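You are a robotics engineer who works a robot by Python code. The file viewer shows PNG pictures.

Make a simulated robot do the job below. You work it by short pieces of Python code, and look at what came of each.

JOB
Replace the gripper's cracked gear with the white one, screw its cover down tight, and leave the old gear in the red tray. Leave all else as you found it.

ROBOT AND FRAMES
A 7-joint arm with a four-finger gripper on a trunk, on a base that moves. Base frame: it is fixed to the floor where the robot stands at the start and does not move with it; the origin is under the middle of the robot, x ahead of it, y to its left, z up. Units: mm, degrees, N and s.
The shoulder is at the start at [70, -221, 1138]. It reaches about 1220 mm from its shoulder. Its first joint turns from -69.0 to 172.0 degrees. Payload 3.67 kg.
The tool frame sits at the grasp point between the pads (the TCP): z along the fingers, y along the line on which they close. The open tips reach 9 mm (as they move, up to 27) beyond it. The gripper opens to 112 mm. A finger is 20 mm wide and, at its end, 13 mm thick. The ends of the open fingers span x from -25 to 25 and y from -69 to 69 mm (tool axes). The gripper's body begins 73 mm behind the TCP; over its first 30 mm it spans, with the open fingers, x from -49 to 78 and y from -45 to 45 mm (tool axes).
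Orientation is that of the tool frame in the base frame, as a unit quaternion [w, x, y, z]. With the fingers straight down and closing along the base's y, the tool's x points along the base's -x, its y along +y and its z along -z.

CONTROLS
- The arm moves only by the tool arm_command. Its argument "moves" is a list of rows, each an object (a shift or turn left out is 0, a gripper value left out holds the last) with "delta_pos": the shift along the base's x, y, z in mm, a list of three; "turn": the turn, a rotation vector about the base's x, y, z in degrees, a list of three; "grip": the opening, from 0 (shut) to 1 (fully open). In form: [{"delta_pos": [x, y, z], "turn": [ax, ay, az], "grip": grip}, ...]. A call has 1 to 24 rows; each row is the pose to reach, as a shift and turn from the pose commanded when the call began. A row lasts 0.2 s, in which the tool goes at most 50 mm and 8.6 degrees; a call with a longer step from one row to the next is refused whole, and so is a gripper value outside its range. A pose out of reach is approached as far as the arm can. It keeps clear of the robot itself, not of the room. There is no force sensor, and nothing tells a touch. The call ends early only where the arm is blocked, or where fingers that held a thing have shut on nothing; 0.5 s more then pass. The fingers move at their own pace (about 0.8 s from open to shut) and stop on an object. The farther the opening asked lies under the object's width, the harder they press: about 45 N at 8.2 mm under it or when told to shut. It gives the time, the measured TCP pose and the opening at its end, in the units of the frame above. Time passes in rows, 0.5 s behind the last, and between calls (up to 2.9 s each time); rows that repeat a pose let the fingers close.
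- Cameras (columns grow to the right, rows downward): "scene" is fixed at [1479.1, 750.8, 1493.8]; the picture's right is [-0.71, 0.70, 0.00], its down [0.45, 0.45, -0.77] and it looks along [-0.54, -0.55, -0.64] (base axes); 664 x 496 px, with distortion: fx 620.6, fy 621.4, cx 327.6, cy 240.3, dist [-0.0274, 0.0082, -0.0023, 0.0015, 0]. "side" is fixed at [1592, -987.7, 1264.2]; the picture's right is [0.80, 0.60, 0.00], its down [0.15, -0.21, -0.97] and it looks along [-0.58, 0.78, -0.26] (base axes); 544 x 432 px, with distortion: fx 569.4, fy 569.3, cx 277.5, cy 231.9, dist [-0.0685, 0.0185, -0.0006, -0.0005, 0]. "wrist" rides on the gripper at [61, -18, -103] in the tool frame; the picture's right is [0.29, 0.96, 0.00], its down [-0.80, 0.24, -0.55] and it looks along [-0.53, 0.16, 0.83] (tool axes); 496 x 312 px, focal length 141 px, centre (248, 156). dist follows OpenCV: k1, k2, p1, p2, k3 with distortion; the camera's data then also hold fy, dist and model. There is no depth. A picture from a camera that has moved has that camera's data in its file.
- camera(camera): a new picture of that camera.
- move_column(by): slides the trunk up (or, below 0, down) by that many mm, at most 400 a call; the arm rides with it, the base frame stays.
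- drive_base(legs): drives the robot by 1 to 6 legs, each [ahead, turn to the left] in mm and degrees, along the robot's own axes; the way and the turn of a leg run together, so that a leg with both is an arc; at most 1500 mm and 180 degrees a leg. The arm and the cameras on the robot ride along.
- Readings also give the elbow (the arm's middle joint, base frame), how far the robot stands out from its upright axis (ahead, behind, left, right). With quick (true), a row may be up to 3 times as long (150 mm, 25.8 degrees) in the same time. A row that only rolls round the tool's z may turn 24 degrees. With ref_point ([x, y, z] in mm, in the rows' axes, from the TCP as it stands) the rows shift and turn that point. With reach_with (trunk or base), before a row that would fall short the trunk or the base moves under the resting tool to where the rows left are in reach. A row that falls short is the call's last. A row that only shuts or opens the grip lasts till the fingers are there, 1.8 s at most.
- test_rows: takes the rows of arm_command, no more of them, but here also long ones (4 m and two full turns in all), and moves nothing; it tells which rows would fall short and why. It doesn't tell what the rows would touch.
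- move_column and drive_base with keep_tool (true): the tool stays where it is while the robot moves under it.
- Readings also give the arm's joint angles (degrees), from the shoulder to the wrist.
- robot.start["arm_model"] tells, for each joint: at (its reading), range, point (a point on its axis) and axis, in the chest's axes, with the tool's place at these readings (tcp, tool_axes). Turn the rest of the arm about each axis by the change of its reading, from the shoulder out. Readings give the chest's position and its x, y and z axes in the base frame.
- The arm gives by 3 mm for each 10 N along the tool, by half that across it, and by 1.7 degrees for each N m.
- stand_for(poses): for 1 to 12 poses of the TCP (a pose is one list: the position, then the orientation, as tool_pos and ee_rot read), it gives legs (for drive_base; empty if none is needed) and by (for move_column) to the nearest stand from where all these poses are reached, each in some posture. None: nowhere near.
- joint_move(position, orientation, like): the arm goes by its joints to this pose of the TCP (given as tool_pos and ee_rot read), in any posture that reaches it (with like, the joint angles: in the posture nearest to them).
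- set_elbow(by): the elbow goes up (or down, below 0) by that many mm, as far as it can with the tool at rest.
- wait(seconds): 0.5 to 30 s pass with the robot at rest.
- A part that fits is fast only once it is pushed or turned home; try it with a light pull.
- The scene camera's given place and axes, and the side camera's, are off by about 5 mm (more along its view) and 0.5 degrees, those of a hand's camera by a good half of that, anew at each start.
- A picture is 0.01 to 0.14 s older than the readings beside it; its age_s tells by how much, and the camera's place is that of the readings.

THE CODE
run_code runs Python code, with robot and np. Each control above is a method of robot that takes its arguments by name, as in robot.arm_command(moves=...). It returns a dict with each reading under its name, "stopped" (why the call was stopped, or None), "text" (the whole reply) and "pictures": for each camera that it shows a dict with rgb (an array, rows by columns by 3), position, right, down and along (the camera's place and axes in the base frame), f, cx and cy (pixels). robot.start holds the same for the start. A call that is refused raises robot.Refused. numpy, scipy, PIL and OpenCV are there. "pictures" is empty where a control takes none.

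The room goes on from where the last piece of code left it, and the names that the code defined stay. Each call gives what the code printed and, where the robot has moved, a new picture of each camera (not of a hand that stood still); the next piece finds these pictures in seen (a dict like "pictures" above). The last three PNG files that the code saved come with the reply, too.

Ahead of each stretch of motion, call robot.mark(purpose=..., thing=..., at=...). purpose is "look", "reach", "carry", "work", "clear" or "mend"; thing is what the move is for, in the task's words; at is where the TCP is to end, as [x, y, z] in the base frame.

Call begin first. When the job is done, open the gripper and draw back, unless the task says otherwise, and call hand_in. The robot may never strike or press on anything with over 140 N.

Request:
begin()

```text
The code runs in /workdir/runs/start0.
clock: 0.0
tool_pos: [661.8, -315.9, 944.5]
ee_rot: [0.0, -0.001, 1.0, 0.0]
grip_width: 112.2
joint angles: [148.0, 16.4, 0.6, 115.0, -25.4, -34.8, 13.0]
elbow: [364.9, -368.8, 1541.5]
trunk travel left (down, up): [-586.0, 254.0]
robot x, y, heading: [-1.2, 2.9, -0.0]
stands out: [726.0, 280.0, 300.0, 443.0]
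chest position: [1.7, -1.3, 1139.1]
chest axes: [[1.0, 0.0, -0.0002], [0.0, 1.0, 0.0004], [0.0002, -0.0004, 1.0]]
at 0 s; pictures: scene, wrist, side
```

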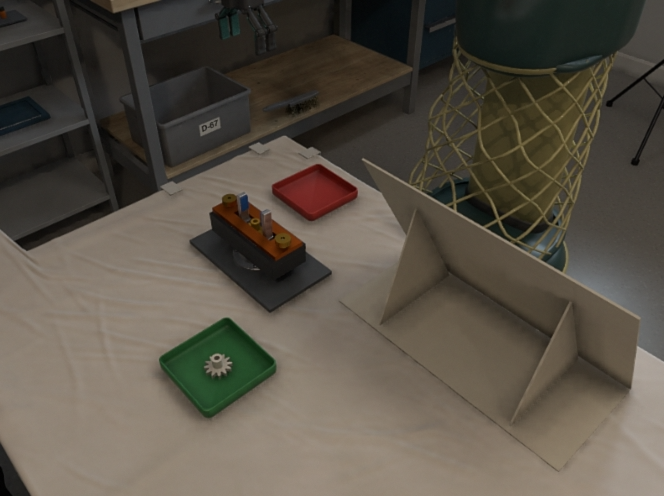

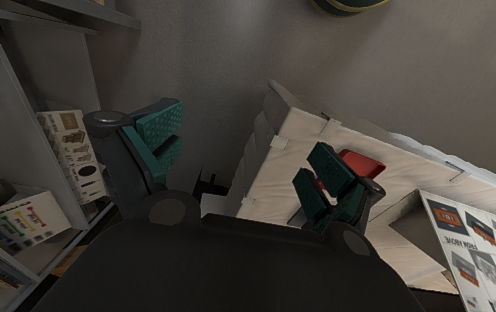

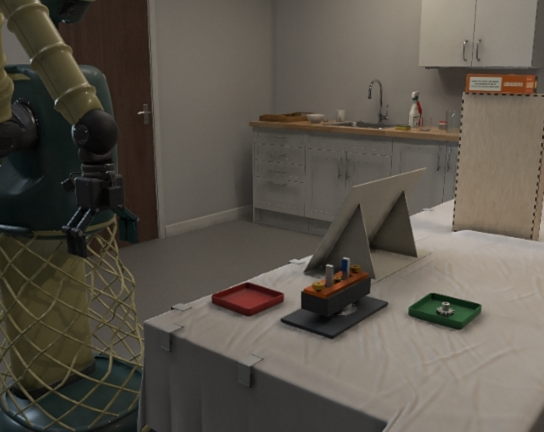

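```python
import numpy as np, cv2
from PIL import Image
print(robot.start.keys())
print(robot.start['text'])
P=robot.start['pictures']
for k,v in P.items():
    print(k,{a:b for a,b in v.items() if a!='rgb'})
def crop(p,box,s,name):
    im=Image.fromarray(p['rgb'] if isinstance(p,dict) else p).crop(box)
    im=im.resize((int(im.width*s),int(im.height*s)),Image.BICUBIC); im.save(name)
crop(P['scene'],(180,170,350,320),6,'a.png')
crop(P['side'],(270,240,400,350),8,'b.png')
crop(P['wrist'],(396,170,496,312),7,'c.png')
print(robot.start['arm_model'])
```

```text
dict_keys(['stopped', 'text', 'clock', 'tool_pos', 'ee_rot', 'grip_width', 'joint angles', 'elbow', 'trunk travel left (down, up)', 'robot x, y, heading', 'stands out', 'chest position', 'chest axes', 'pictures', 'arm_model'])
clock: 0.0
tool_pos: [661.8, -315.9, 944.5]
ee_rot: [0.0, -0.001, 1.0, 0.0]
grip_width: 112.2
joint angles: [148.0, 16.4, 0.6, 115.0, -25.4, -34.8, 13.0]
elbow: [364.9, -368.8, 1541.5]
trunk travel left (down, up): [-586.0, 254.0]
robot x, y, heading: [-1.2, 2.9, -0.0]
stands out: [726.0, 280.0, 300.0, 443.0]
chest position: [1.7, -1.3, 1139.1]
chest axes: [[1.0, 0.0, -0.0002], [0.0, 1.0, 0.0004], [0.0002, -0.0004, 1.0]]
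scene {'position': array([1479.1,  750.8, 1493.8]), 'right': array([-0.7095,  0.7047,  0.    ]), 'down': array([ 0.4511,  0.4541, -0.7683]), 'along': array([-0.5414, -0.5451, -0.6401]), 'f': 620.6, 'cx': 327.6, 'cy': 240.3, 'fy': 621.4, 'dist': array([-0.0274,  0.0082, -0.0023,  0.0015,  0.    ]), 'model': 'radial', 'age_s': 0.039}
wrist {'position': array([ 602.3, -334.4, 1047.5]), 'right': array([-2.877e-01,  9.577e-01,  3.000e-04]), 'down': array([0.798 , 0.2395, 0.553 ]), 'along': array([ 0.5296,  0.1594, -0.8332]), 'f': 140.6, 'cx': 248.0, 'cy': 156.0, 'age_s': 0.038}
side {'position': array([1592. , -987.7, 1264.2]), 'right': array([0.8029, 0.5962, 0.    ]), 'down': array([ 0.1534, -0.2066, -0.9663]), 'along': array([-0.5761,  0.7758, -0.2573]), 'f': 569.4, 'cx': 277.5, 'cy': 231.9, 'fy': 569.3, 'dist': array([-0.0685,  0.0185, -0.0006, -0.0005,  0.    ]), 'model': 'radial', 'age_s': 0.047}
{'at': [148.02, 16.4, 0.58, 114.98, -25.43, -34.77, 12.96], 'range': [[-66.0, 170.0], [-23.0, 147.0], [-147.0, 147.0], [2.0, 144.0], [-164.0, 164.0], [-115.0, 115.0], [-172.0, 172.0]], 'point': [[69.8, -135.7, 0.1], [69.8, -221.0, 0.2], [149.0, -265.0, 127.2], [365.0, -367.4, 404.2], [480.3, -357.0, 296.8], [661.8, -315.3, 28.7], [661.8, -315.3, -26.3]], 'axis': [[0.0, -1.0, 0.0004], [0.8483, -0.0002, -0.5295], [0.5079, -0.2821, 0.8139], [0.141, 0.9593, 0.2445], [0.5559, 0.1277, -0.8214], [0.2245, -0.9745, 0.0005], [0.0003, -0.0004, -1.0]], 'slides': [False, False, False, False, False, False, False], 'tcp': [661.8, -315.4, -192.8], 'tool_axes': [[-1.0, -0.0003, -0.0003], [-0.0003, 1.0, -0.0004], [0.0003, -0.0004, -1.0]]}
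at 0 s; pictures: a.png, b.png, c.png
```

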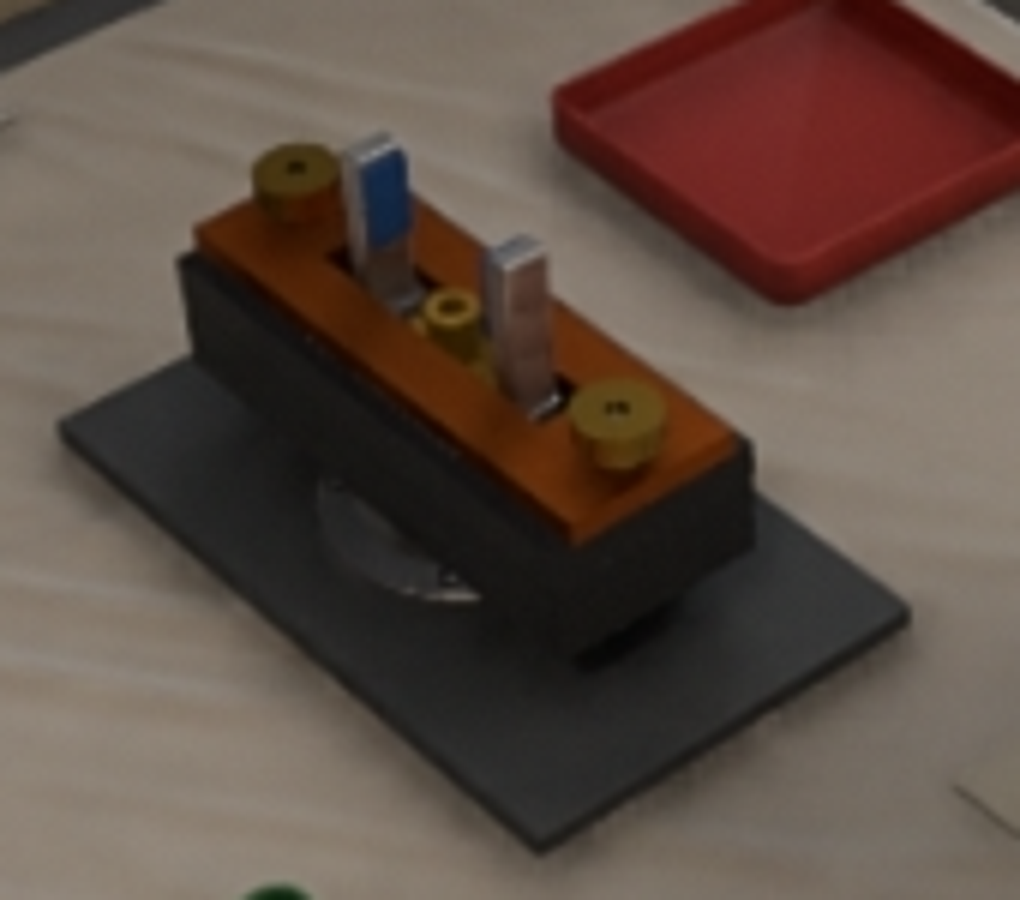

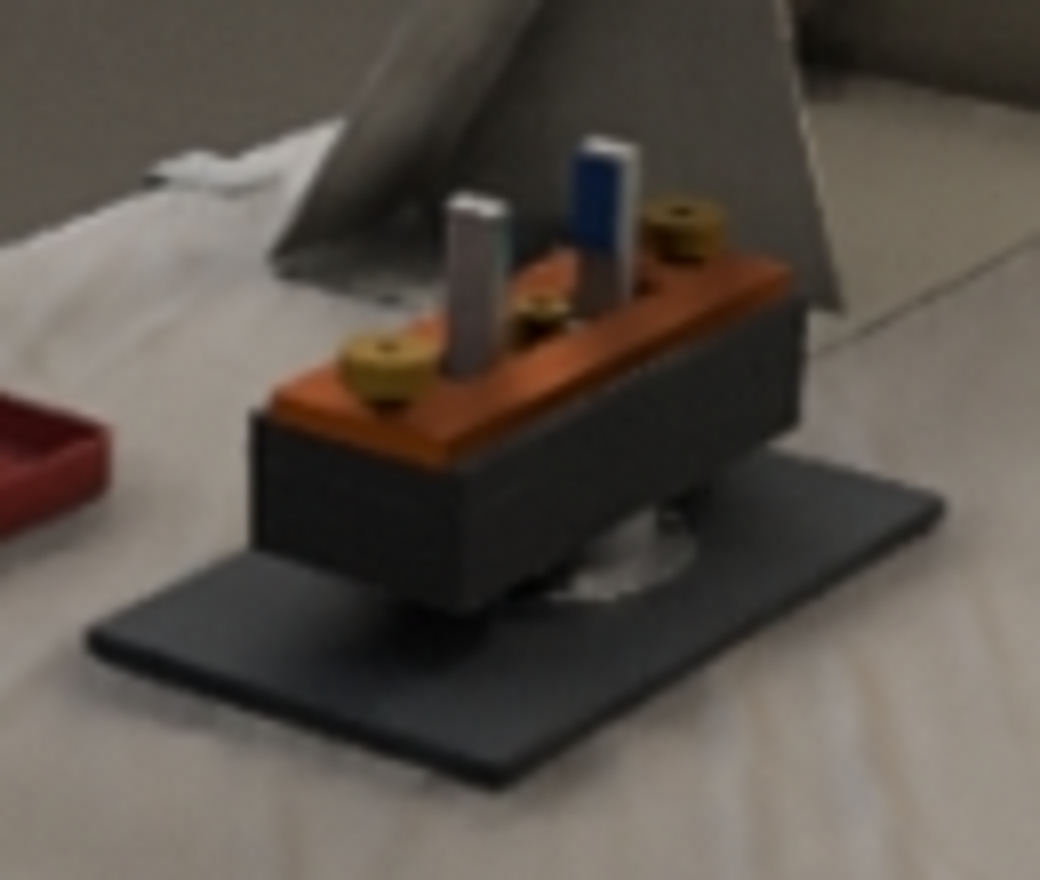

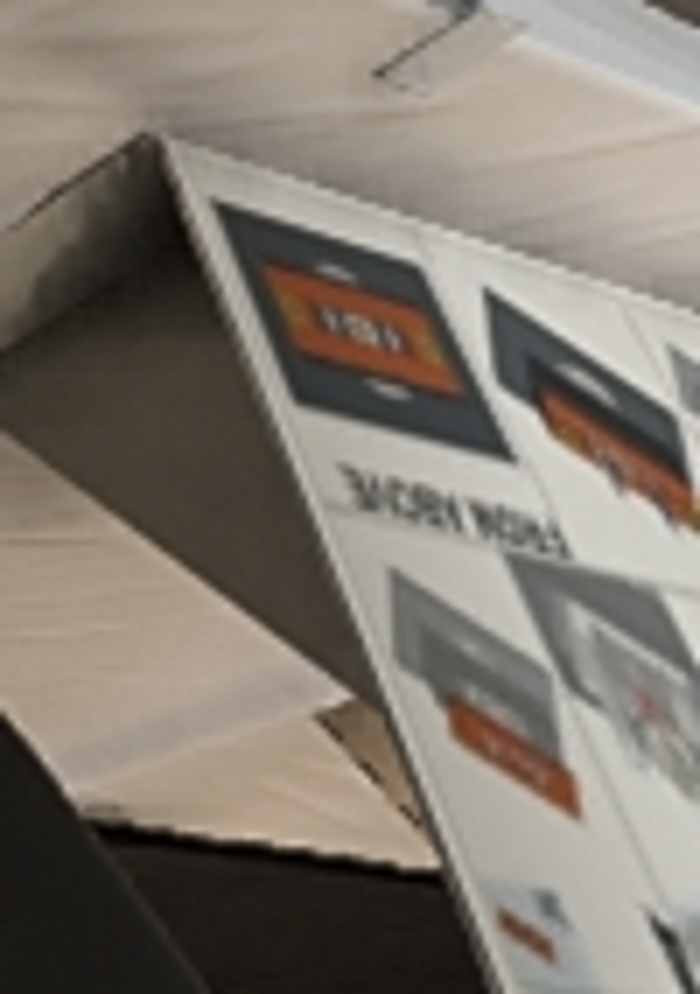

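```python
from scipy.spatial.transform import Rotation as Rot
from scipy.optimize import least_squares
def KD(p):
    K=np.array([[p['f'],0,p['cx']],[0,p.get('fy',p['f']),p['cy']],[0,0,1.]])
    return K,np.array(p.get('dist',np.zeros(5)),float)
def Rc(p):
    M=np.array([p['right'],p['down'],p['along']],float)
    U,_,V=np.linalg.svd(M); return U@V
def ray(p,uv):
    K,D=KD(p)
    n=cv2.undistortPoints(np.array([[uv]],float),K,D)[0,0]
    d=Rc(p).T@np.array([n[0],n[1],1.]); return np.array(p['position'],float),d/np.linalg.norm(d)
def proj(p,X):
    K,D=KD(p); X=np.atleast_2d(np.array(X,float))
    c=(X-p['position'])@Rc(p).T
    uv,_=cv2.projectPoints(c,np.zeros(3),np.zeros(3),K,D); return uv[:,0].squeeze()
def onz(p,uv,z):
    o,d=ray(p,uv); return o+d*(z-o[2])/d[2]
def tri(*obs):
    A=np.zeros((3,3));b=np.zeros(3);rs=[]
    for p,uv in obs:
        o,d=ray(p,uv);M=np.eye(3)-np.outer(d,d);A+=M;b+=M@o;rs.append((o,M))
    X=np.linalg.solve(A,b)
    return X.round(1),[round(float(np.linalg.norm(M@(X-o))),1) for o,M in rs]
np.set_printoptions(suppress=True,precision=2,linewidth=150)
S0,D0,W0=P['scene'],P['side'],P['wrist']
a=lambda x,y:(180+(x+.5)/6-.5,170+(y+.5)/6-.5)
b=lambda x,y:(270+(x+.5)/8-.5,240+(y+.5)/8-.5)
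pairs={'screwA':(a(296,167),b(387,346)),'screwB':(a(617,408),b(684,212)),'gear':(a(451,305),b(541,303)),
'fingA':(a(373,146),b(477,203)),'fingB':(a(515,250),b(610,146)),
'plate++':(a(541,845),b(944,500)),'plate+-':(a(60,424),b(500,772)),
'cov+-':(a(195,228),b(447,440)),'cov++':(a(577,525),b(793,268))}
for k,(u,v) in pairs.items(): print(k,tri((S0,u),(D0,v)))
print('white',tri((S0,(217.5,356)),(D0,(445,303))))
print('board top near',tri((S0,(363,159)),(D0,(353,186))))
print('board top far',tri((S0,(639,319)),(D0,(425,168))))
crop(S0,(150,305,290,425),7,'a.png')
crop(D0,(400,280,490,340),10,'b.png')
crop(S0,(260,155,370,230),8,'c.png')
```

```text
screwA (array([972.7,  -9.4, 844.5]), [1.5, 1.5])
screwB (array([979.4, 141.3, 843.8]), [1.8, 1.8])
gear (array([976.2,  65.7, 836.1]), [1.5, 1.5])
fingA (array([974.1,  32.9, 874.2]), [1.6, 1.6])
fingB (array([977.6,  99.3, 874.4]), [1.7, 1.7])
plate++ (array([1049. ,  182.7,  755.2]), [0.8, 0.8])
plate+- (array([1039.5,  -56.9,  756.3]), [1.7, 1.7])
cov+- (array([1001.2,  -24.3,  828.9]), [1.7, 1.7])
cov++ (array([1008.1,  156.1,  828.2]), [1.9, 1.9])
white (array([1177.1,  213.4,  773.7]), [1.8, 1.8])
board top near (array([ 908.2,  247.6, 1011.2]), [1.4, 1.4])
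board top far (array([ 926.4,  664.4, 1008. ]), [0.6, 0.6])
at 0 s; pictures: a.png, b.png, c.png
```

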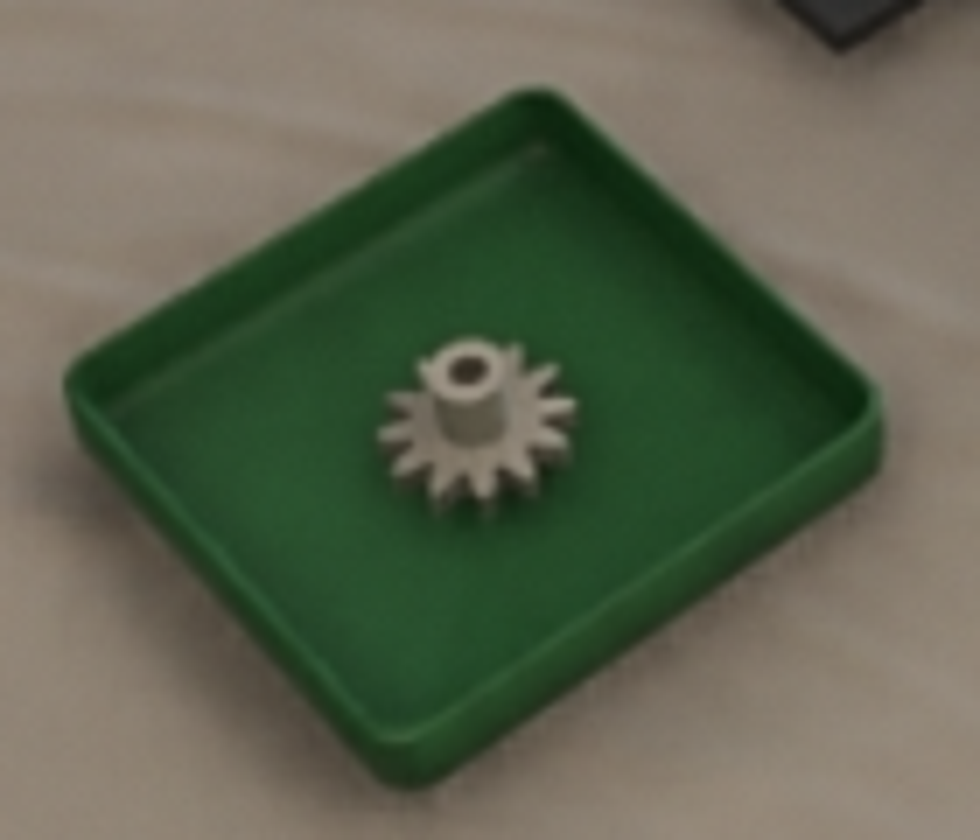

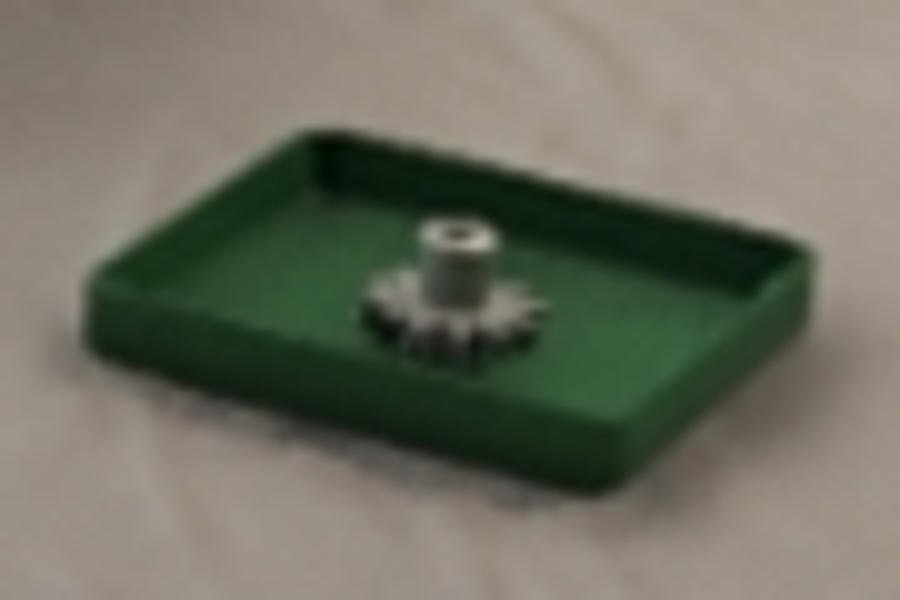

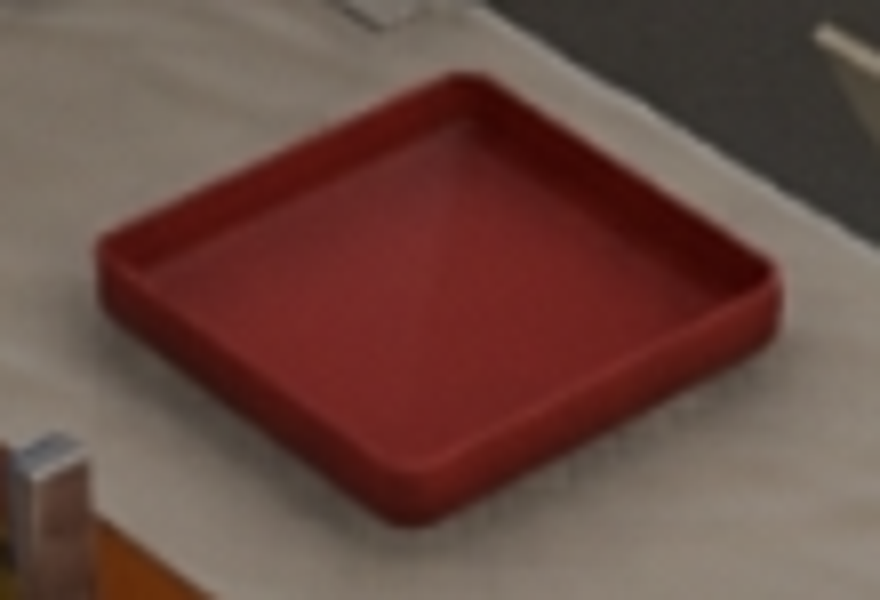

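```python
print('board bottom near',tri((W0,(417.5,188.5)),(D0,(304.5,272))), onz(D0,(304.5,273),750), onz(W0,(417.5,188.5),752))
c=lambda x,y:(260+(x+.5)/8-.5,155+(y+.5)/8-.5)
for q in [(465,72),(98,250),(410,475),(782,272)]: print('red',onz(S0,c(*q),768))
c=lambda x,y:(150+(x+.5)/7-.5,305+(y+.5)/7-.5)
for q in [(540,88),(66,380),(402,742),(880,405)]: print('green',onz(S0,c(*q),768))
for q in [(283,136),(20,240),(664,365),(0,440),(340,300),(558,469)]: print('table',onz(S0,q,750))
def rect(p,O,U,V,w,h,s):
    uu,vv=np.meshgrid(np.arange(int(w*s))/s,np.arange(int(h*s))/s)
    X=np.array(O)+uu.reshape(-1,1)*np.array(U)+vv.reshape(-1,1)*np.array(V)
    uv=proj(p,X).reshape(uu.shape+(2,)).astype(np.float32)
    return cv2.remap(p['rgb'],uv[...,0],uv[...,1],cv2.INTER_CUBIC)
TL=np.array([926.4,664.4,1009.]);TR=np.array([908.2,247.6,1010.]);BR=onz(W0,(417.5,188.5),752)
U=(TR-TL)/np.linalg.norm(TR-TL);V=(BR-TR);print(np.linalg.norm(V));V/=np.linalg.norm(V);print(U,V)
Image.fromarray(rect(W0,TL-20*V,U,V,450,340,2)).save('a.png')
crop(W0,(60,80,400,260),3,'b.png')
crop(D0,(40,120,160,270),6,'c.png')
```

```text
board bottom near (array([760.4, 255.6, 747.8]), [3.6, 3.6]) [763.76 252.78 750.  ] [756.22 239.6  752.  ]
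red [699.39 -64.44 768.  ]
red [823.73 -70.78 768.  ]
red [832.33  53.75 768.  ]
red [707.01  58.99 768.  ]
green [1114.09  155.02  768.  ]
green [1238.51  151.39  768.  ]
green [1241.88  275.64  768.  ]
green [1119.2  278.4  768. ]
table [ 655.37 -227.09  750.  ]
table [1262.21 -291.88  750.  ]
table [697.04 686.94 750.  ]
table [1467.03  104.51  750.  ]
table [945.49 243.08 750.  ]
table [965.6  659.92 750.  ]
299.5423804807759
[-0.04 -1.    0.  ] [-0.51 -0.03 -0.86]
at 0 s; pictures: a.png, b.png, c.png
```

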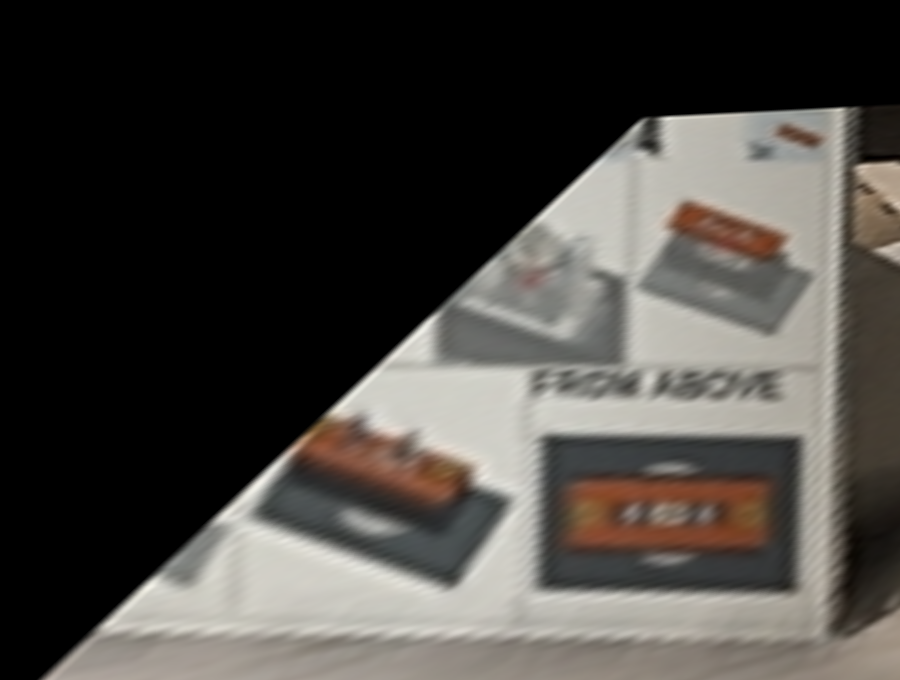

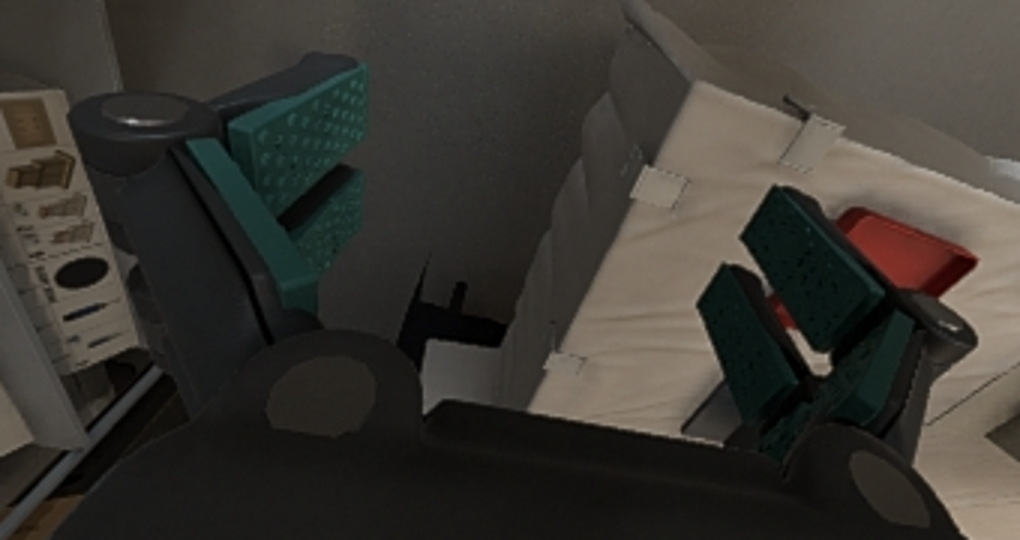

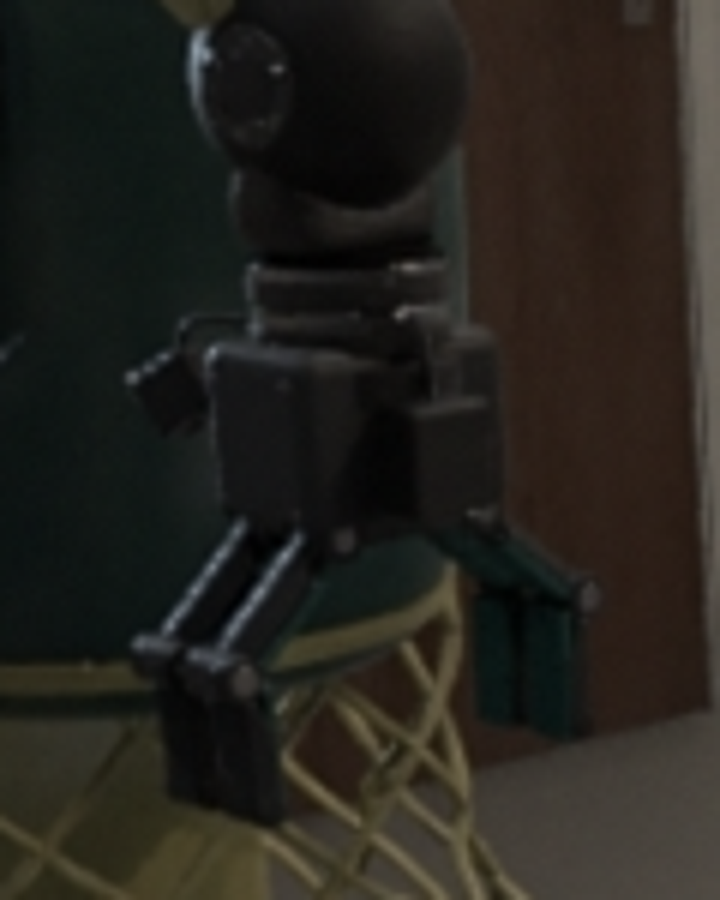

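```python
def cam(name,n=1):
    ps=[robot.camera(camera=name)['pictures'][name] for _ in range(n)]
    p=dict(ps[-1]); 
    if n>1:
        A=np.array([q['rgb'] for q in ps],float); p['sd']=A.std(0).mean(); p['rgb']=A.mean(0).round().astype(np.uint8)
    return p
S0=cam('scene',6);D0=cam('side',6);print(S0['sd'],D0['sd'])
R0=Rot.from_matrix(np.diag([-1.,1,-1]))
def Ryaw(yaw,pitch=0): return Rot.from_euler('y',-pitch,degrees=True)*Rot.from_euler('z',yaw,degrees=True)*R0
def quat(R): q=R.as_quat(); return [q[3],q[0],q[1],q[2]]
def fromq(q): return Rot.from_quat([q[1],q[2],q[3],q[0]])
poses=[[1177,213,775]+quat(Ryaw(90)),[1177,213,775]+quat(Ryaw(-90)),[765,-5,780]+quat(Ryaw(90)),[979,141,850]+quat(Ryaw(0)),[780,480,990]+quat(Ryaw(-17,30))]
r=robot.stand_for(poses=[[float(x) for x in p] for p in poses]);print(r['text'])
def gam(p,g=0.6): return (255*(p['rgb']/255.)**g).astype(np.uint8)
crop(gam(S0),(200,185,315,285),9,'a.png')
crop(gam(D0),(295,250,380,322),12,'b.png')
```

```text
0.6637351664692245 0.680770089118369
legs: [[0.0, 45.0], [424.3, 0.0], [0.0, -45.0]]
by: -100.0
at 0 s; pictures: scene, wrist, side, a.png, b.png
```

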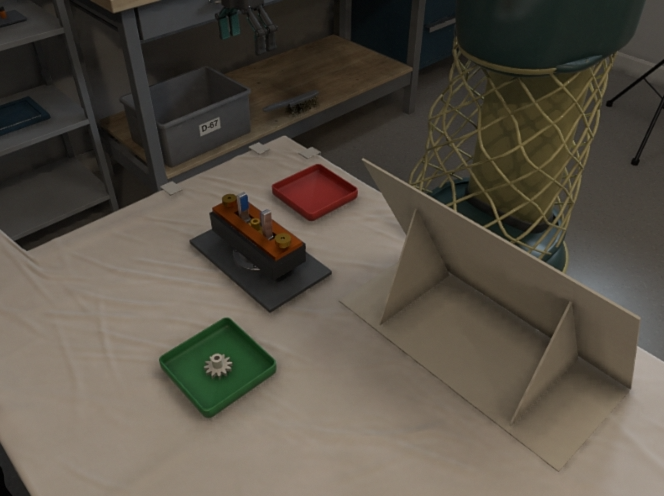

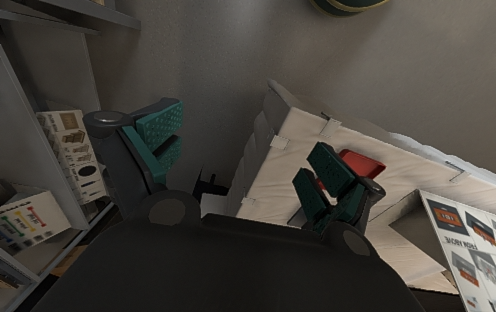

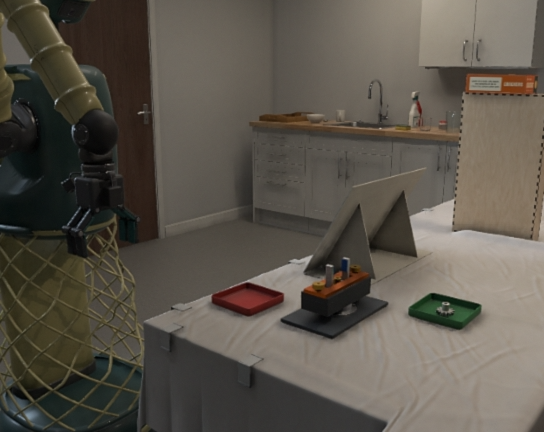

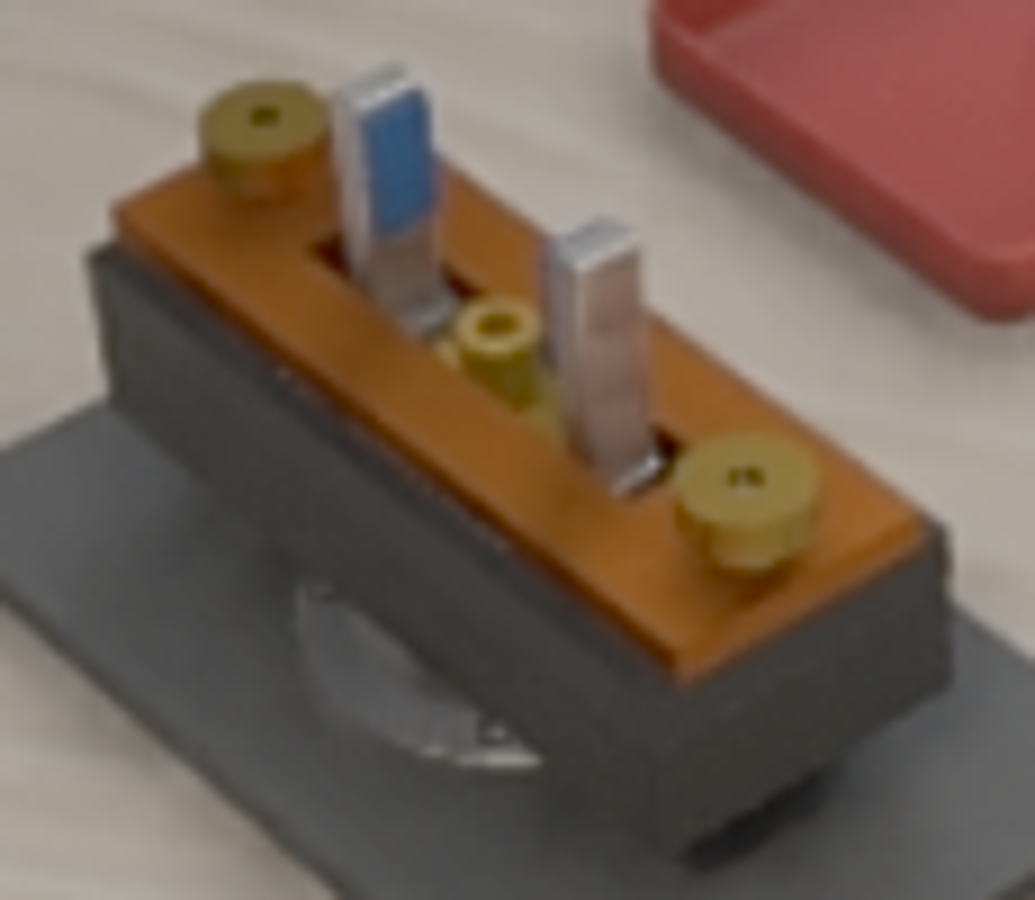

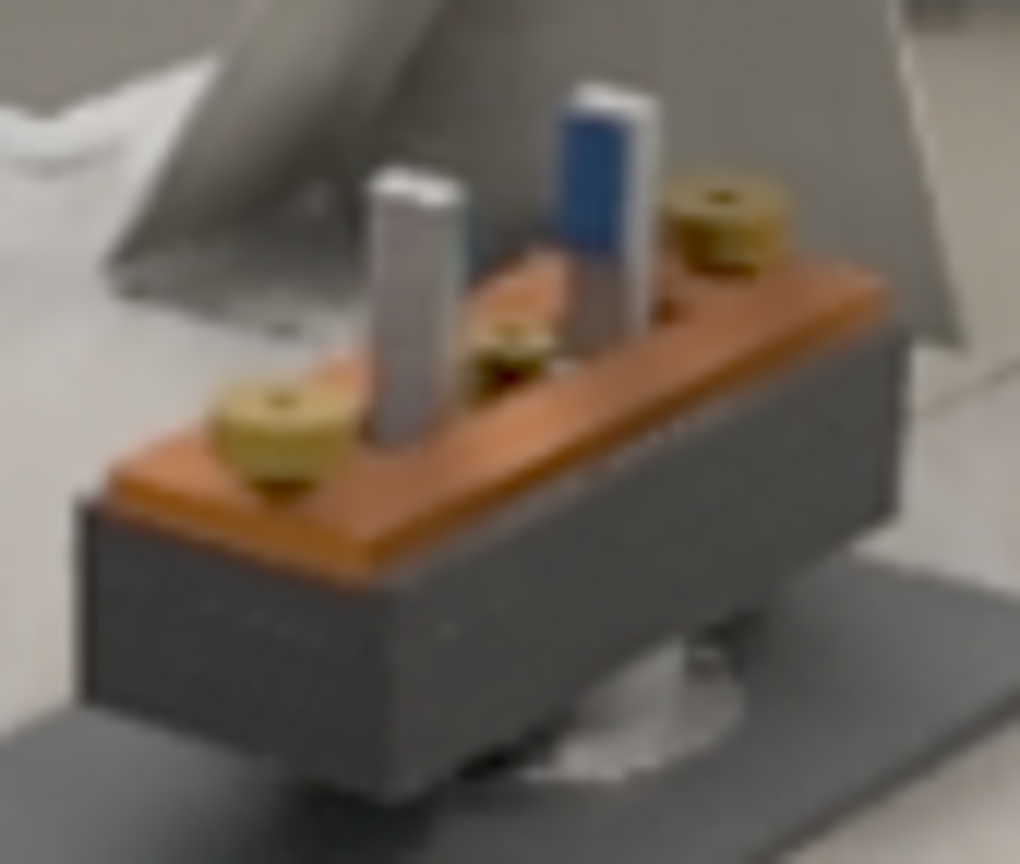

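```python
AM=robot.start['arm_model'];Q0=np.array(AM['at']);RNG=np.array(AM['range'])
def fk(q):
    R=np.eye(3);t=np.zeros(3);pts=[]
    for i in range(7):
        p=np.array(AM['point'][i]);ax=np.array(AM['axis'][i]);ax=ax/np.linalg.norm(ax)
        pts.append(R@p+t)
        Ri=Rot.from_rotvec(ax*np.radians(q[i]-Q0[i])).as_matrix()
        t=t+R@(p-Ri@p);R=R@Ri
    return R@np.array(AM['tcp'])+t,R@np.array(AM['tool_axes']).T,pts
def ik(p,R,base,q0=Q0):
    Rb=Rot.from_euler('z',base[2],degrees=True);pc=Rb.inv().apply(np.array(p,float)-[base[0],base[1],base[3]]);Rr=Rb.inv()*R
    def f(q):
        x,M,_=fk(q);return np.r_[x-pc,300*(Rot.from_matrix(M)*Rr.inv()).as_rotvec(),0.02*(q-q0)[:6]]
    s=least_squares(f,np.clip(q0,RNG[:,0]+1,RNG[:,1]-1),bounds=(RNG[:,0],RNG[:,1]));return s.x,np.linalg.norm(s.fun[:6])
for L,th,dz in [(260,20,0),(300,30,0),(300,30,-100),(320,40,0)]:
    t=np.radians(th);base=(L/t*np.sin(t),L/t*(1-np.cos(t)),th,1139+dz)
    print(np.array(base),'tcp',np.array(base[:2])+Rot.from_euler('z',th,degrees=True).apply([662,-316,0])[:2])
    for p,R in [([1177,213,775],Ryaw(0)),([765,-5,790],Ryaw(0)),([979,141,860],Ryaw(0)),([973,-9,860],Ryaw(0)),([1130,-30,780],Ryaw(0)),([790,480,980],Ryaw(-17,33))]:
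        print('  ',p,*ik(p,R,base))
```

```text
[ 254.75   44.92   20.   1139.  ] tcp [984.91 -25.61]
   [1177, 213, 775] [112.42   3.16  12.81  68.42 -18.2  -46.08  34.91] 0.008707643443707709
   [765, -5, 790] [136.72  -1.26  -0.64 139.95 -23.25   3.49  43.61] 0.007877744039510998
   [979, 141, 860] [134.69   5.82  12.07 107.77 -25.41 -30.54  46.76] 0.0011938684713860563
   [973, -9, 860] [139.64  14.35   1.23 115.8  -27.73 -25.79  36.87] 0.0012231082946146368
   [1130, -30, 780] [123.51  18.5    3.02  90.81 -23.11 -33.85  25.58] 0.003220615772552373
   [790, 480, 980] [147.48 -23.    41.93 103.52 -62.75 -41.69 132.89] 0.0078045168711499595
[ 286.48   76.76   30.   1139.  ] tcp [1017.79  134.1 ]
   [1177, 213, 775] [119.96  15.23   6.06  84.51 -21.55 -37.1   37.24] 0.004501837336382241
   [765, -5, 790] [134.44   3.96 -14.86 144.   -55.41   9.76  71.26] 32.136967792962935
   [979, 141, 860] [140.96  13.67   0.67 119.32 -28.51 -23.54  48.29] 0.001745930424840278
   [973, -9, 860] [146.91  20.89 -13.81 125.57 -29.05 -19.19  34.48] 0.0028921564095412476
   [1130, -30, 780] [131.78  29.01  -9.09 101.77 -26.11 -27.19  25.4 ] 0.001415412684533821
   [790, 480, 980] [155.18 -23.    32.73 115.12 -56.65 -32.38 135.61] 0.0072170652568710235
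[ 286.48   76.76   30.   1039.  ] tcp [1017.79  134.1 ]
   [1177, 213, 775] [128.36  15.41   5.7   86.68 -20.63 -43.3   36.69] 0.004445673490847972
   [765, -5, 790] [157.28  39.25  -2.06 144.   -71.68 -36.99  81.75] 50.4315637445717
   [979, 141, 860] [151.18  15.23   1.67 119.51 -25.9  -33.92  45.97] 0.0005126059918525765
   [973, -9, 860] [158.78  20.57 -14.08 125.76 -26.67 -30.75  32.27] 0.0019274943669532537
   [1130, -30, 780] [141.98  27.78 -11.15 103.78 -25.01 -34.75  24.42] 0.0012012243120726265
   [790, 480, 980] [164.92 -21.28  32.57 113.3  -38.79 -35.75 115.99] 0.0036487497897648995
[ 294.63  107.24   40.   1139.  ] tcp [1004.87  290.69]
   [1177, 213, 775] [126.63  26.61  -3.63  93.63 -24.14 -31.82  36.9 ] 0.0025788936754803653
   [765, -5, 790] [134.99  18.46 -29.79 144.   -66.7   10.3   71.69] 63.45286427696538
   [979, 141, 860] [147.12  20.54 -13.94 126.44 -29.14 -18.56  44.79] 0.0030377118234145278
   [973, -9, 860] [154.23  26.75 -31.38 130.51 -27.08 -15.22  26.42] 0.004200138539537264
   [1130, -30, 780] [140.89  38.12 -24.44 106.97 -25.99 -23.53  20.76] 0.0019496391191532107
   [790, 480, 980] [159.21 -23.    22.32 124.81 -53.22 -24.26 136.45] 0.008472949020897394
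at 0 s; pictures: none, as the robot has not moved
```

```python
robot.mark(purpose="reach",thing="the gripper on the table",at=[975,-28,944])
r=robot.drive_base(legs=[[250,20]]);print(r['text'])
LOG=[]
def snap(tag,r=None):
    d={k:cam(k,3) for k in ('scene','side','wrist')};d['tag']=tag
    if r is not None: d['p']=np.array(r['tool_pos']);d['R']=fromq(r['ee_rot']);d['w']=r['grip_width']
    LOG.append(d);return d
v1=snap('after drive',r)
crop(gam(v1['wrist']),(0,0,496,312),2.5,'a.png')
```

```text
clock: 2.5
tool_pos: [978.0, -27.6, 946.0]
ee_rot: [0.0, -0.174, 0.985, 0.0]
grip_width: 112.2
joint angles: [148.0, 16.4, 0.6, 115.0, -25.4, -34.8, 12.9]
elbow: [715.8, -177.0, 1543.5]
trunk travel left (down, up): [-586.0, 254.0]
robot x, y, heading: [243.1, 44.8, 20.3]
stands out: [726.0, 280.0, 300.0, 443.0]
chest position: [246.0, 42.4, 1138.7]
chest axes: [[0.9398, 0.3417, -0.0004], [-0.3417, 0.9398, 0.0002], [0.0004, -0.0001, 1.0]]
at 2 s; pictures: scene, wrist, side, a.png
```

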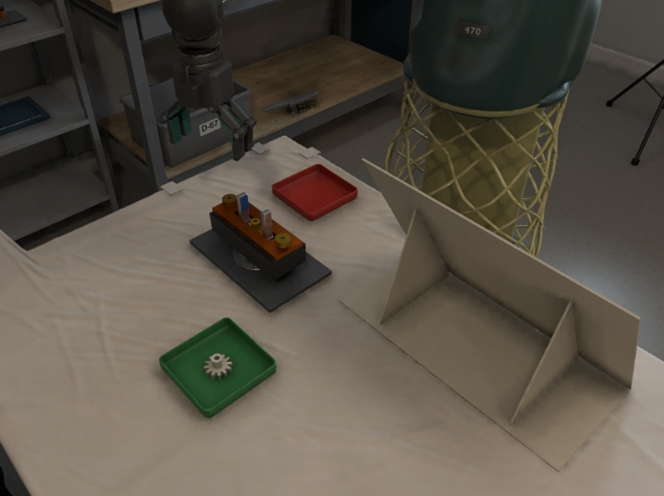

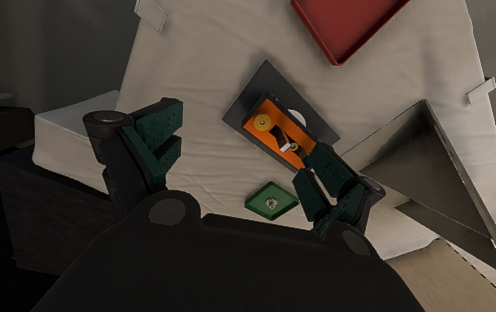

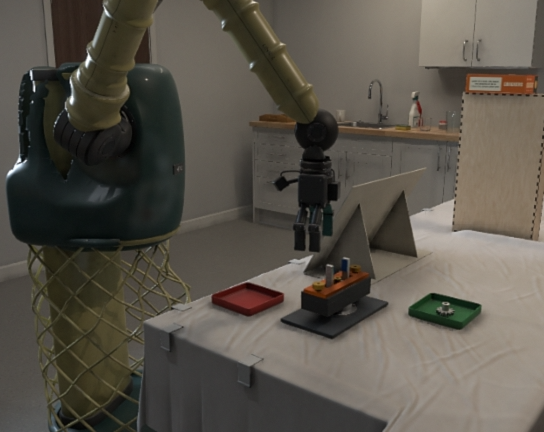

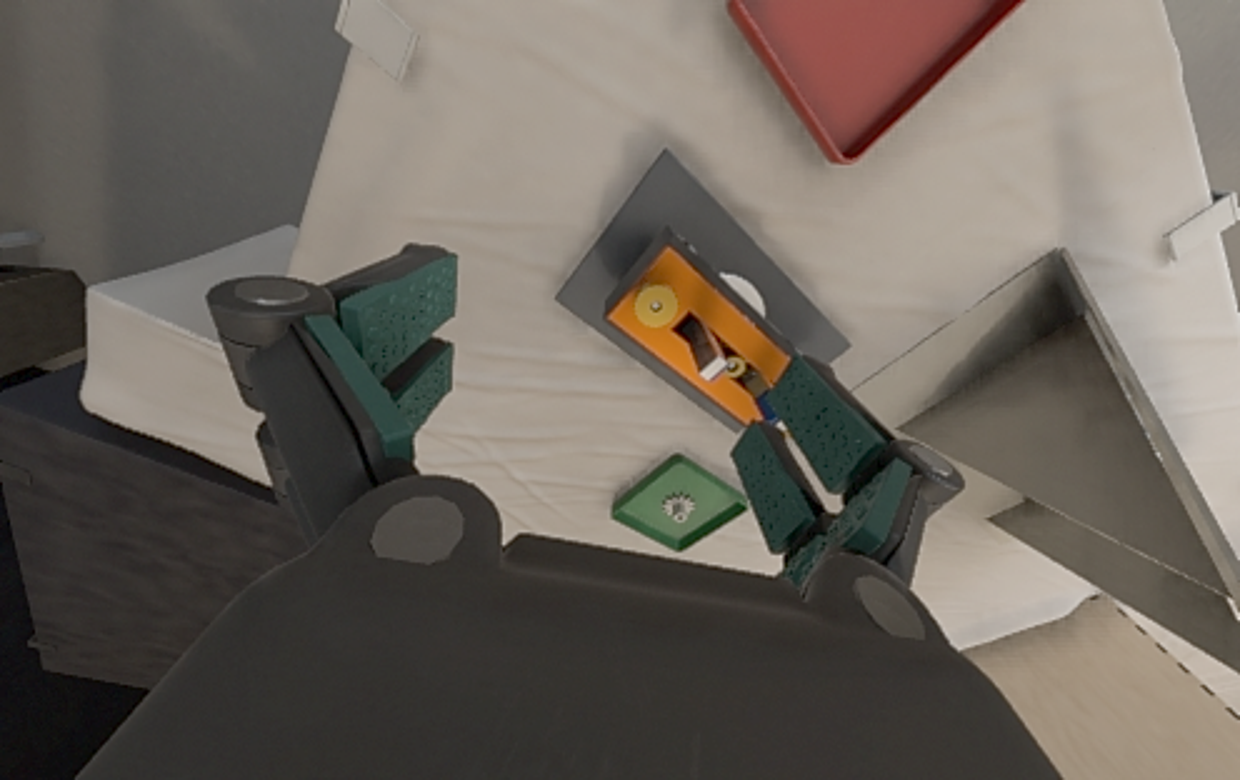

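```python
mask=np.zeros((312,496),np.uint8)
for poly in [[(70,780),(230,600),(310,545),(255,440),(205,295),(250,275),(330,283),(410,240),(460,252),(455,385),(415,470),(480,485),(505,545),(520,532),(780,572),(730,450),(795,350),(880,430),(965,475),(915,585),(1065,780)]]:
    cv2.fillPoly(mask,[(np.array(poly)/2.5).astype(np.int32)],1)
w=v1['wrist'];CT=v1['R'].inv().apply(w['position']-v1['p']);CR=(v1['R'].inv().as_matrix()@Rc(w).T);print(CT,CR.T)
BR=np.array([760,254,752.]);V=(BR-TR)/np.linalg.norm(BR-TR);N=np.cross(V,U);N*=-np.sign(N[0]);print(N)
uu,vv=np.meshgrid(np.linspace(10,410,21),np.linspace(8,290,15));G=TL+uu.reshape(-1,1)*U+vv.reshape(-1,1)*V
wt=np.where((uu>260)&(vv>170),0.2,1).ravel()
def pw(p,R,X):
    c=(X-(p+R.apply(CT)))@(R.as_matrix()@CR);return 140.6*c[:,:2]/np.maximum(c[:,2:],1e-3)+[248,156]
def vis(p,R):
    a=pw(p,R,G);J=np.stack([pw(p,R,G+U)-a,pw(p,R,G+V)-a],2);s=np.linalg.svd(J,compute_uv=False)[:,1]
    ok=(a[:,0]>0)&(a[:,0]<495)&(a[:,1]>0)&(a[:,1]<311);ai=np.clip(a,0,[495,311]).astype(int);ok&=mask[ai[:,1],ai[:,0]]==0
    return ok,s
HP=np.array([[x,y,z] for x in(-25,25) for y in(-75,75) for z in(12,-40)]+[[x,y,z] for x in(-50,80) for y in(-45,45) for z in(-73,-270)])
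rng=np.random.default_rng(0);res=[]
for i in range(15000):
    p=rng.uniform([620,250,860],[850,520,1050]);e=rng.uniform([-40,0,-25],[80,65,35])
    R=Rot.from_euler('x',e[2],degrees=True)*Ryaw(e[0],e[1])
    if ((p+R.apply(HP)-TL)@N).min()<45: continue
    ok,s=vis(p,R);res.append(((wt*ok*np.sqrt(np.minimum(s,.7))).sum()/wt.sum(),ok.mean(),s[ok].mean() if ok.any() else 0,p,e))
res.sort(key=lambda x:-x[0])
BASE=(246,42.4,20,1139)
for x in res[:12]:
    R=Rot.from_euler('x',x[4][2],degrees=True)*Ryaw(*x[4][:2]);print(np.array(x[:3]),x[3],x[4],*ik(x[3],R,BASE))
```

```text
[  61.92  -18.61 -101.7 ] [[ 0.29  0.96 -0.  ]
 [-0.8   0.24 -0.55]
 [-0.53  0.16  0.83]]
[-0.87  0.04  0.5 ]
[0.74 0.97 0.58] [ 781.43  277.62 1031.24] [-21.8   24.81  -3.3 ] [164.48 -16.15  30.83 124.21 -38.48 -27.17 109.19] 0.0045677510280392785
[0.73 0.93 0.64] [ 794.87  392.27 1016.83] [-25.17  25.61 -14.58] [154.21 -23.    35.83 105.26 -38.69 -47.51 111.88] 0.004199745447996037
[0.72 0.91 0.64] [787.72 364.53 980.34] [-19.48  22.26  -7.91] [154.84 -22.48  33.02 111.74 -35.51 -35.33 106.48] 0.0032354007097469438
[0.71 0.82 0.69] [ 818.23  351.84 1015.93] [-13.13  31.1   -8.89] [158.27 -23.    31.85 112.92 -45.32 -35.14 106.73] 0.004712733172980772
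[0.71 0.88 0.59] [ 838.    284.5  1049.72] [-11.52  25.2   -1.27] [161.88 -14.32  26.41 119.25 -36.34 -27.14  92.37] 0.003762397116530208
[0.71 0.95 0.56] [ 775.91  322.49 1048.58] [-29.72  22.33  -6.  ] [162.11 -15.71  34.5  117.26 -34.2  -36.76 113.39] 0.003142060467871625
[0.7  0.85 0.64] [ 818.53  342.78 1041.91] [-20.87  26.06  -1.43] [160.5  -18.18  30.59 114.85 -36.3  -29.97 106.28] 0.0035261415963693714
[0.7  0.91 0.62] [ 783.55  394.46 1003.26] [-23.7   20.84 -20.16] [150.45 -23.    36.8  101.87 -36.11 -55.24 107.2 ] 0.004898694970473102
[0.7  0.92 0.59] [749.33 371.18 985.52] [-34.85  23.44  -5.58] [158.13 -23.    36.88 114.89 -37.2  -33.3  127.65] 0.003791046873391215
[0.7  0.88 0.64] [765.91 338.61 982.83] [-22.09  29.7  -12.36] [157.15 -23.    36.93 116.79 -49.95 -38.65 123.28] 0.005478940205473941
[0.7  0.92 0.58] [ 798.34  312.12 1021.68] [-9.06 27.09 -6.79] [161.75 -20.34  31.06 118.63 -39.24 -30.99  97.31] 0.004102888479200481
[0.69 0.95 0.54] [ 753.39  301.6  1045.35] [-27.1   29.39  -1.32] [168.91 -19.12  34.9  125.28 -41.49 -25.87 122.6 ] 0.005627060676795295
at 2 s; pictures: none, as the robot has not moved
```

```python
from scipy.interpolate import PchipInterpolator
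# commanded state: x,y,z,yaw,pitch,roll,opening(mm)
def Rof(s): return Rot.from_euler('x',s[5],degrees=True)*Ryaw(s[3],s[4])
def yawof(R): return (R*R0.inv()).as_euler('zyx',degrees=True)
CMD=np.r_[v1['p'],yawof(v1['R'])[0],0,0,112.]
def plan(wps,v=45.,w=8.,ease=True,start=None):
    W=[CMD.copy() if start is None else np.array(start,float)]
    for x in wps: W.append(np.array([W[-1][i] if (i>=len(x) or x[i] is None) else x[i] for i in range(7)],float))
    W=np.array(W)
    cost=lambda D:np.maximum(np.linalg.norm(D[:,:3],axis=1)/v,np.linalg.norm(D[:,3:6],axis=1)/w)
    t=np.r_[0,np.cumsum(np.maximum(cost(np.diff(W,axis=0)),.3))]
    tt=np.linspace(0,t[-1],600);F=PchipInterpolator(t,W)(tt);s=np.r_[0,np.cumsum(cost(np.diff(F,axis=0))+1e-9)]
    n=max(1,int(np.ceil(s[-1]-1e-3)))
    st=np.ones(n)
    if ease and n>1: st=np.r_[.5,np.ones(n-1),.5]
    return [np.array([np.interp(q,s,F[:,i]) for i in range(7)]) for q in np.cumsum(st)/st.sum()*s[-1]]
def rows(S): return [dict(delta_pos=[float(x) for x in s[:3]-CMD[:3]],turn=[float(x) for x in (Rof(s)*Rof(CMD).inv()).as_rotvec(degrees=True)],grip=float(np.clip(s[6]/112,0,1))) for s in S]
def run(S):
    global CMD,last
    for i in range(0,len(S),24):
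        part=S[i:i+24];last=r=robot.arm_command(moves=rows(part));CMD=part[-1].copy()
        print('t',r['clock'],'cmd',CMD,'| pos',np.array(r['tool_pos']),'rot',yawof(fromq(r['ee_rot'])),'w',r['grip_width'],'j7',r['joint angles'][6],'stop',r['stopped'])
        if r['stopped']: print(r['text']);raise RuntimeError('stopped')
    return r
def go(*wps,**k): return run(plan(wps,**k))
tg=[790,335,1005,-20,24,-10]
ok,s=vis(np.array(tg[:3]),Rof(tg));print(ok.mean(),s[ok].mean(),s[ok].min(),((tg[:3]+Rof(tg).apply(HP)-TL)@N).min())
S=plan([[805,130,995,0,12,-4],tg]);print(len(S))
t=robot.test_rows(moves=rows(S));print(t['text'])
```

```text
0.926984126984127 0.6398177860568519 0.5510442071387373 61.686762952302146
12
every row is in reach
at 2 s; pictures: scene, wrist, side
```

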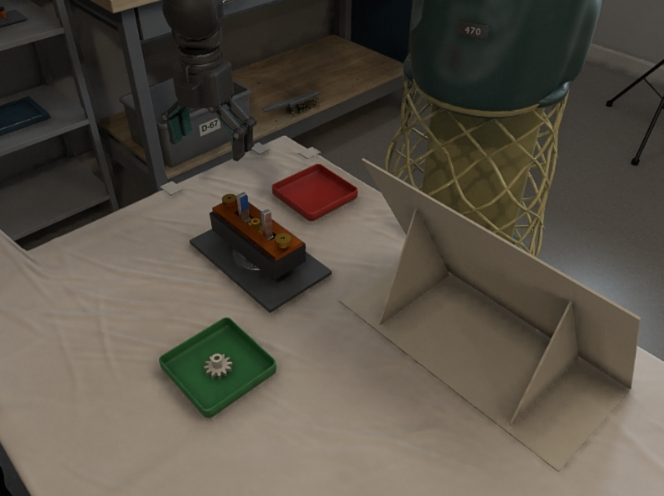

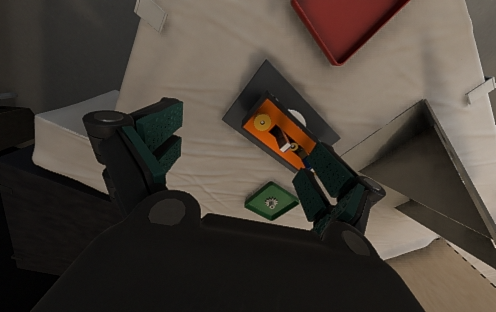

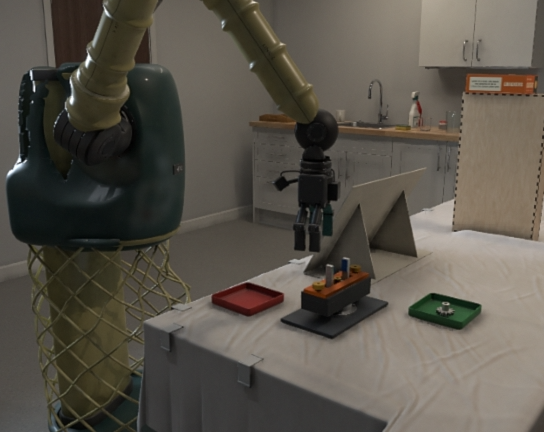

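```python
robot.mark(purpose="look",thing="the gripper's service sheet",at=tg[:3])
r=run(S);print(r['text'])
v2=snap('sheet',r);w=cam('wrist',8)
Image.fromarray(rect(w,TL-15*V-10*U,U,V,445,330,3)).save('a.png')
crop(np.ascontiguousarray(w['rgb'][::-1,::-1]),(0,60,400,312),3.5,'b.png')
```

```text
t 7.1 cmd [ 790.  335. 1005.  -20.   24.  -10.  112.] | pos [ 788.2  333.4 1005.2] rot [-20.25 -23.82 -10.38] w 112.2 j7 125.8 stop None
clock: 7.1
tool_pos: [788.2, 333.4, 1005.2]
ee_rot: [0.218, 0.153, 0.963, -0.051]
grip_width: 112.2
joint angles: [145.2, -5.0, 44.9, 114.7, -63.1, -54.1, 125.8]
elbow: [659.3, 34.5, 1545.4]
joints allow a turn about the tool's z of: [50.0, -300.0]
trunk travel left (down, up): [-586.0, 254.0]
robot x, y, heading: [242.9, 44.7, 20.3]
stands out: [673.0, 280.0, 300.0, 300.0]
chest position: [246.1, 42.7, 1136.6]
chest axes: [[0.9399, 0.3416, -0.0002], [-0.3416, 0.9399, 0.0003], [0.0003, -0.0002, 1.0]]
at 7 s; pictures: scene, wrist, side, a.png, b.png
```

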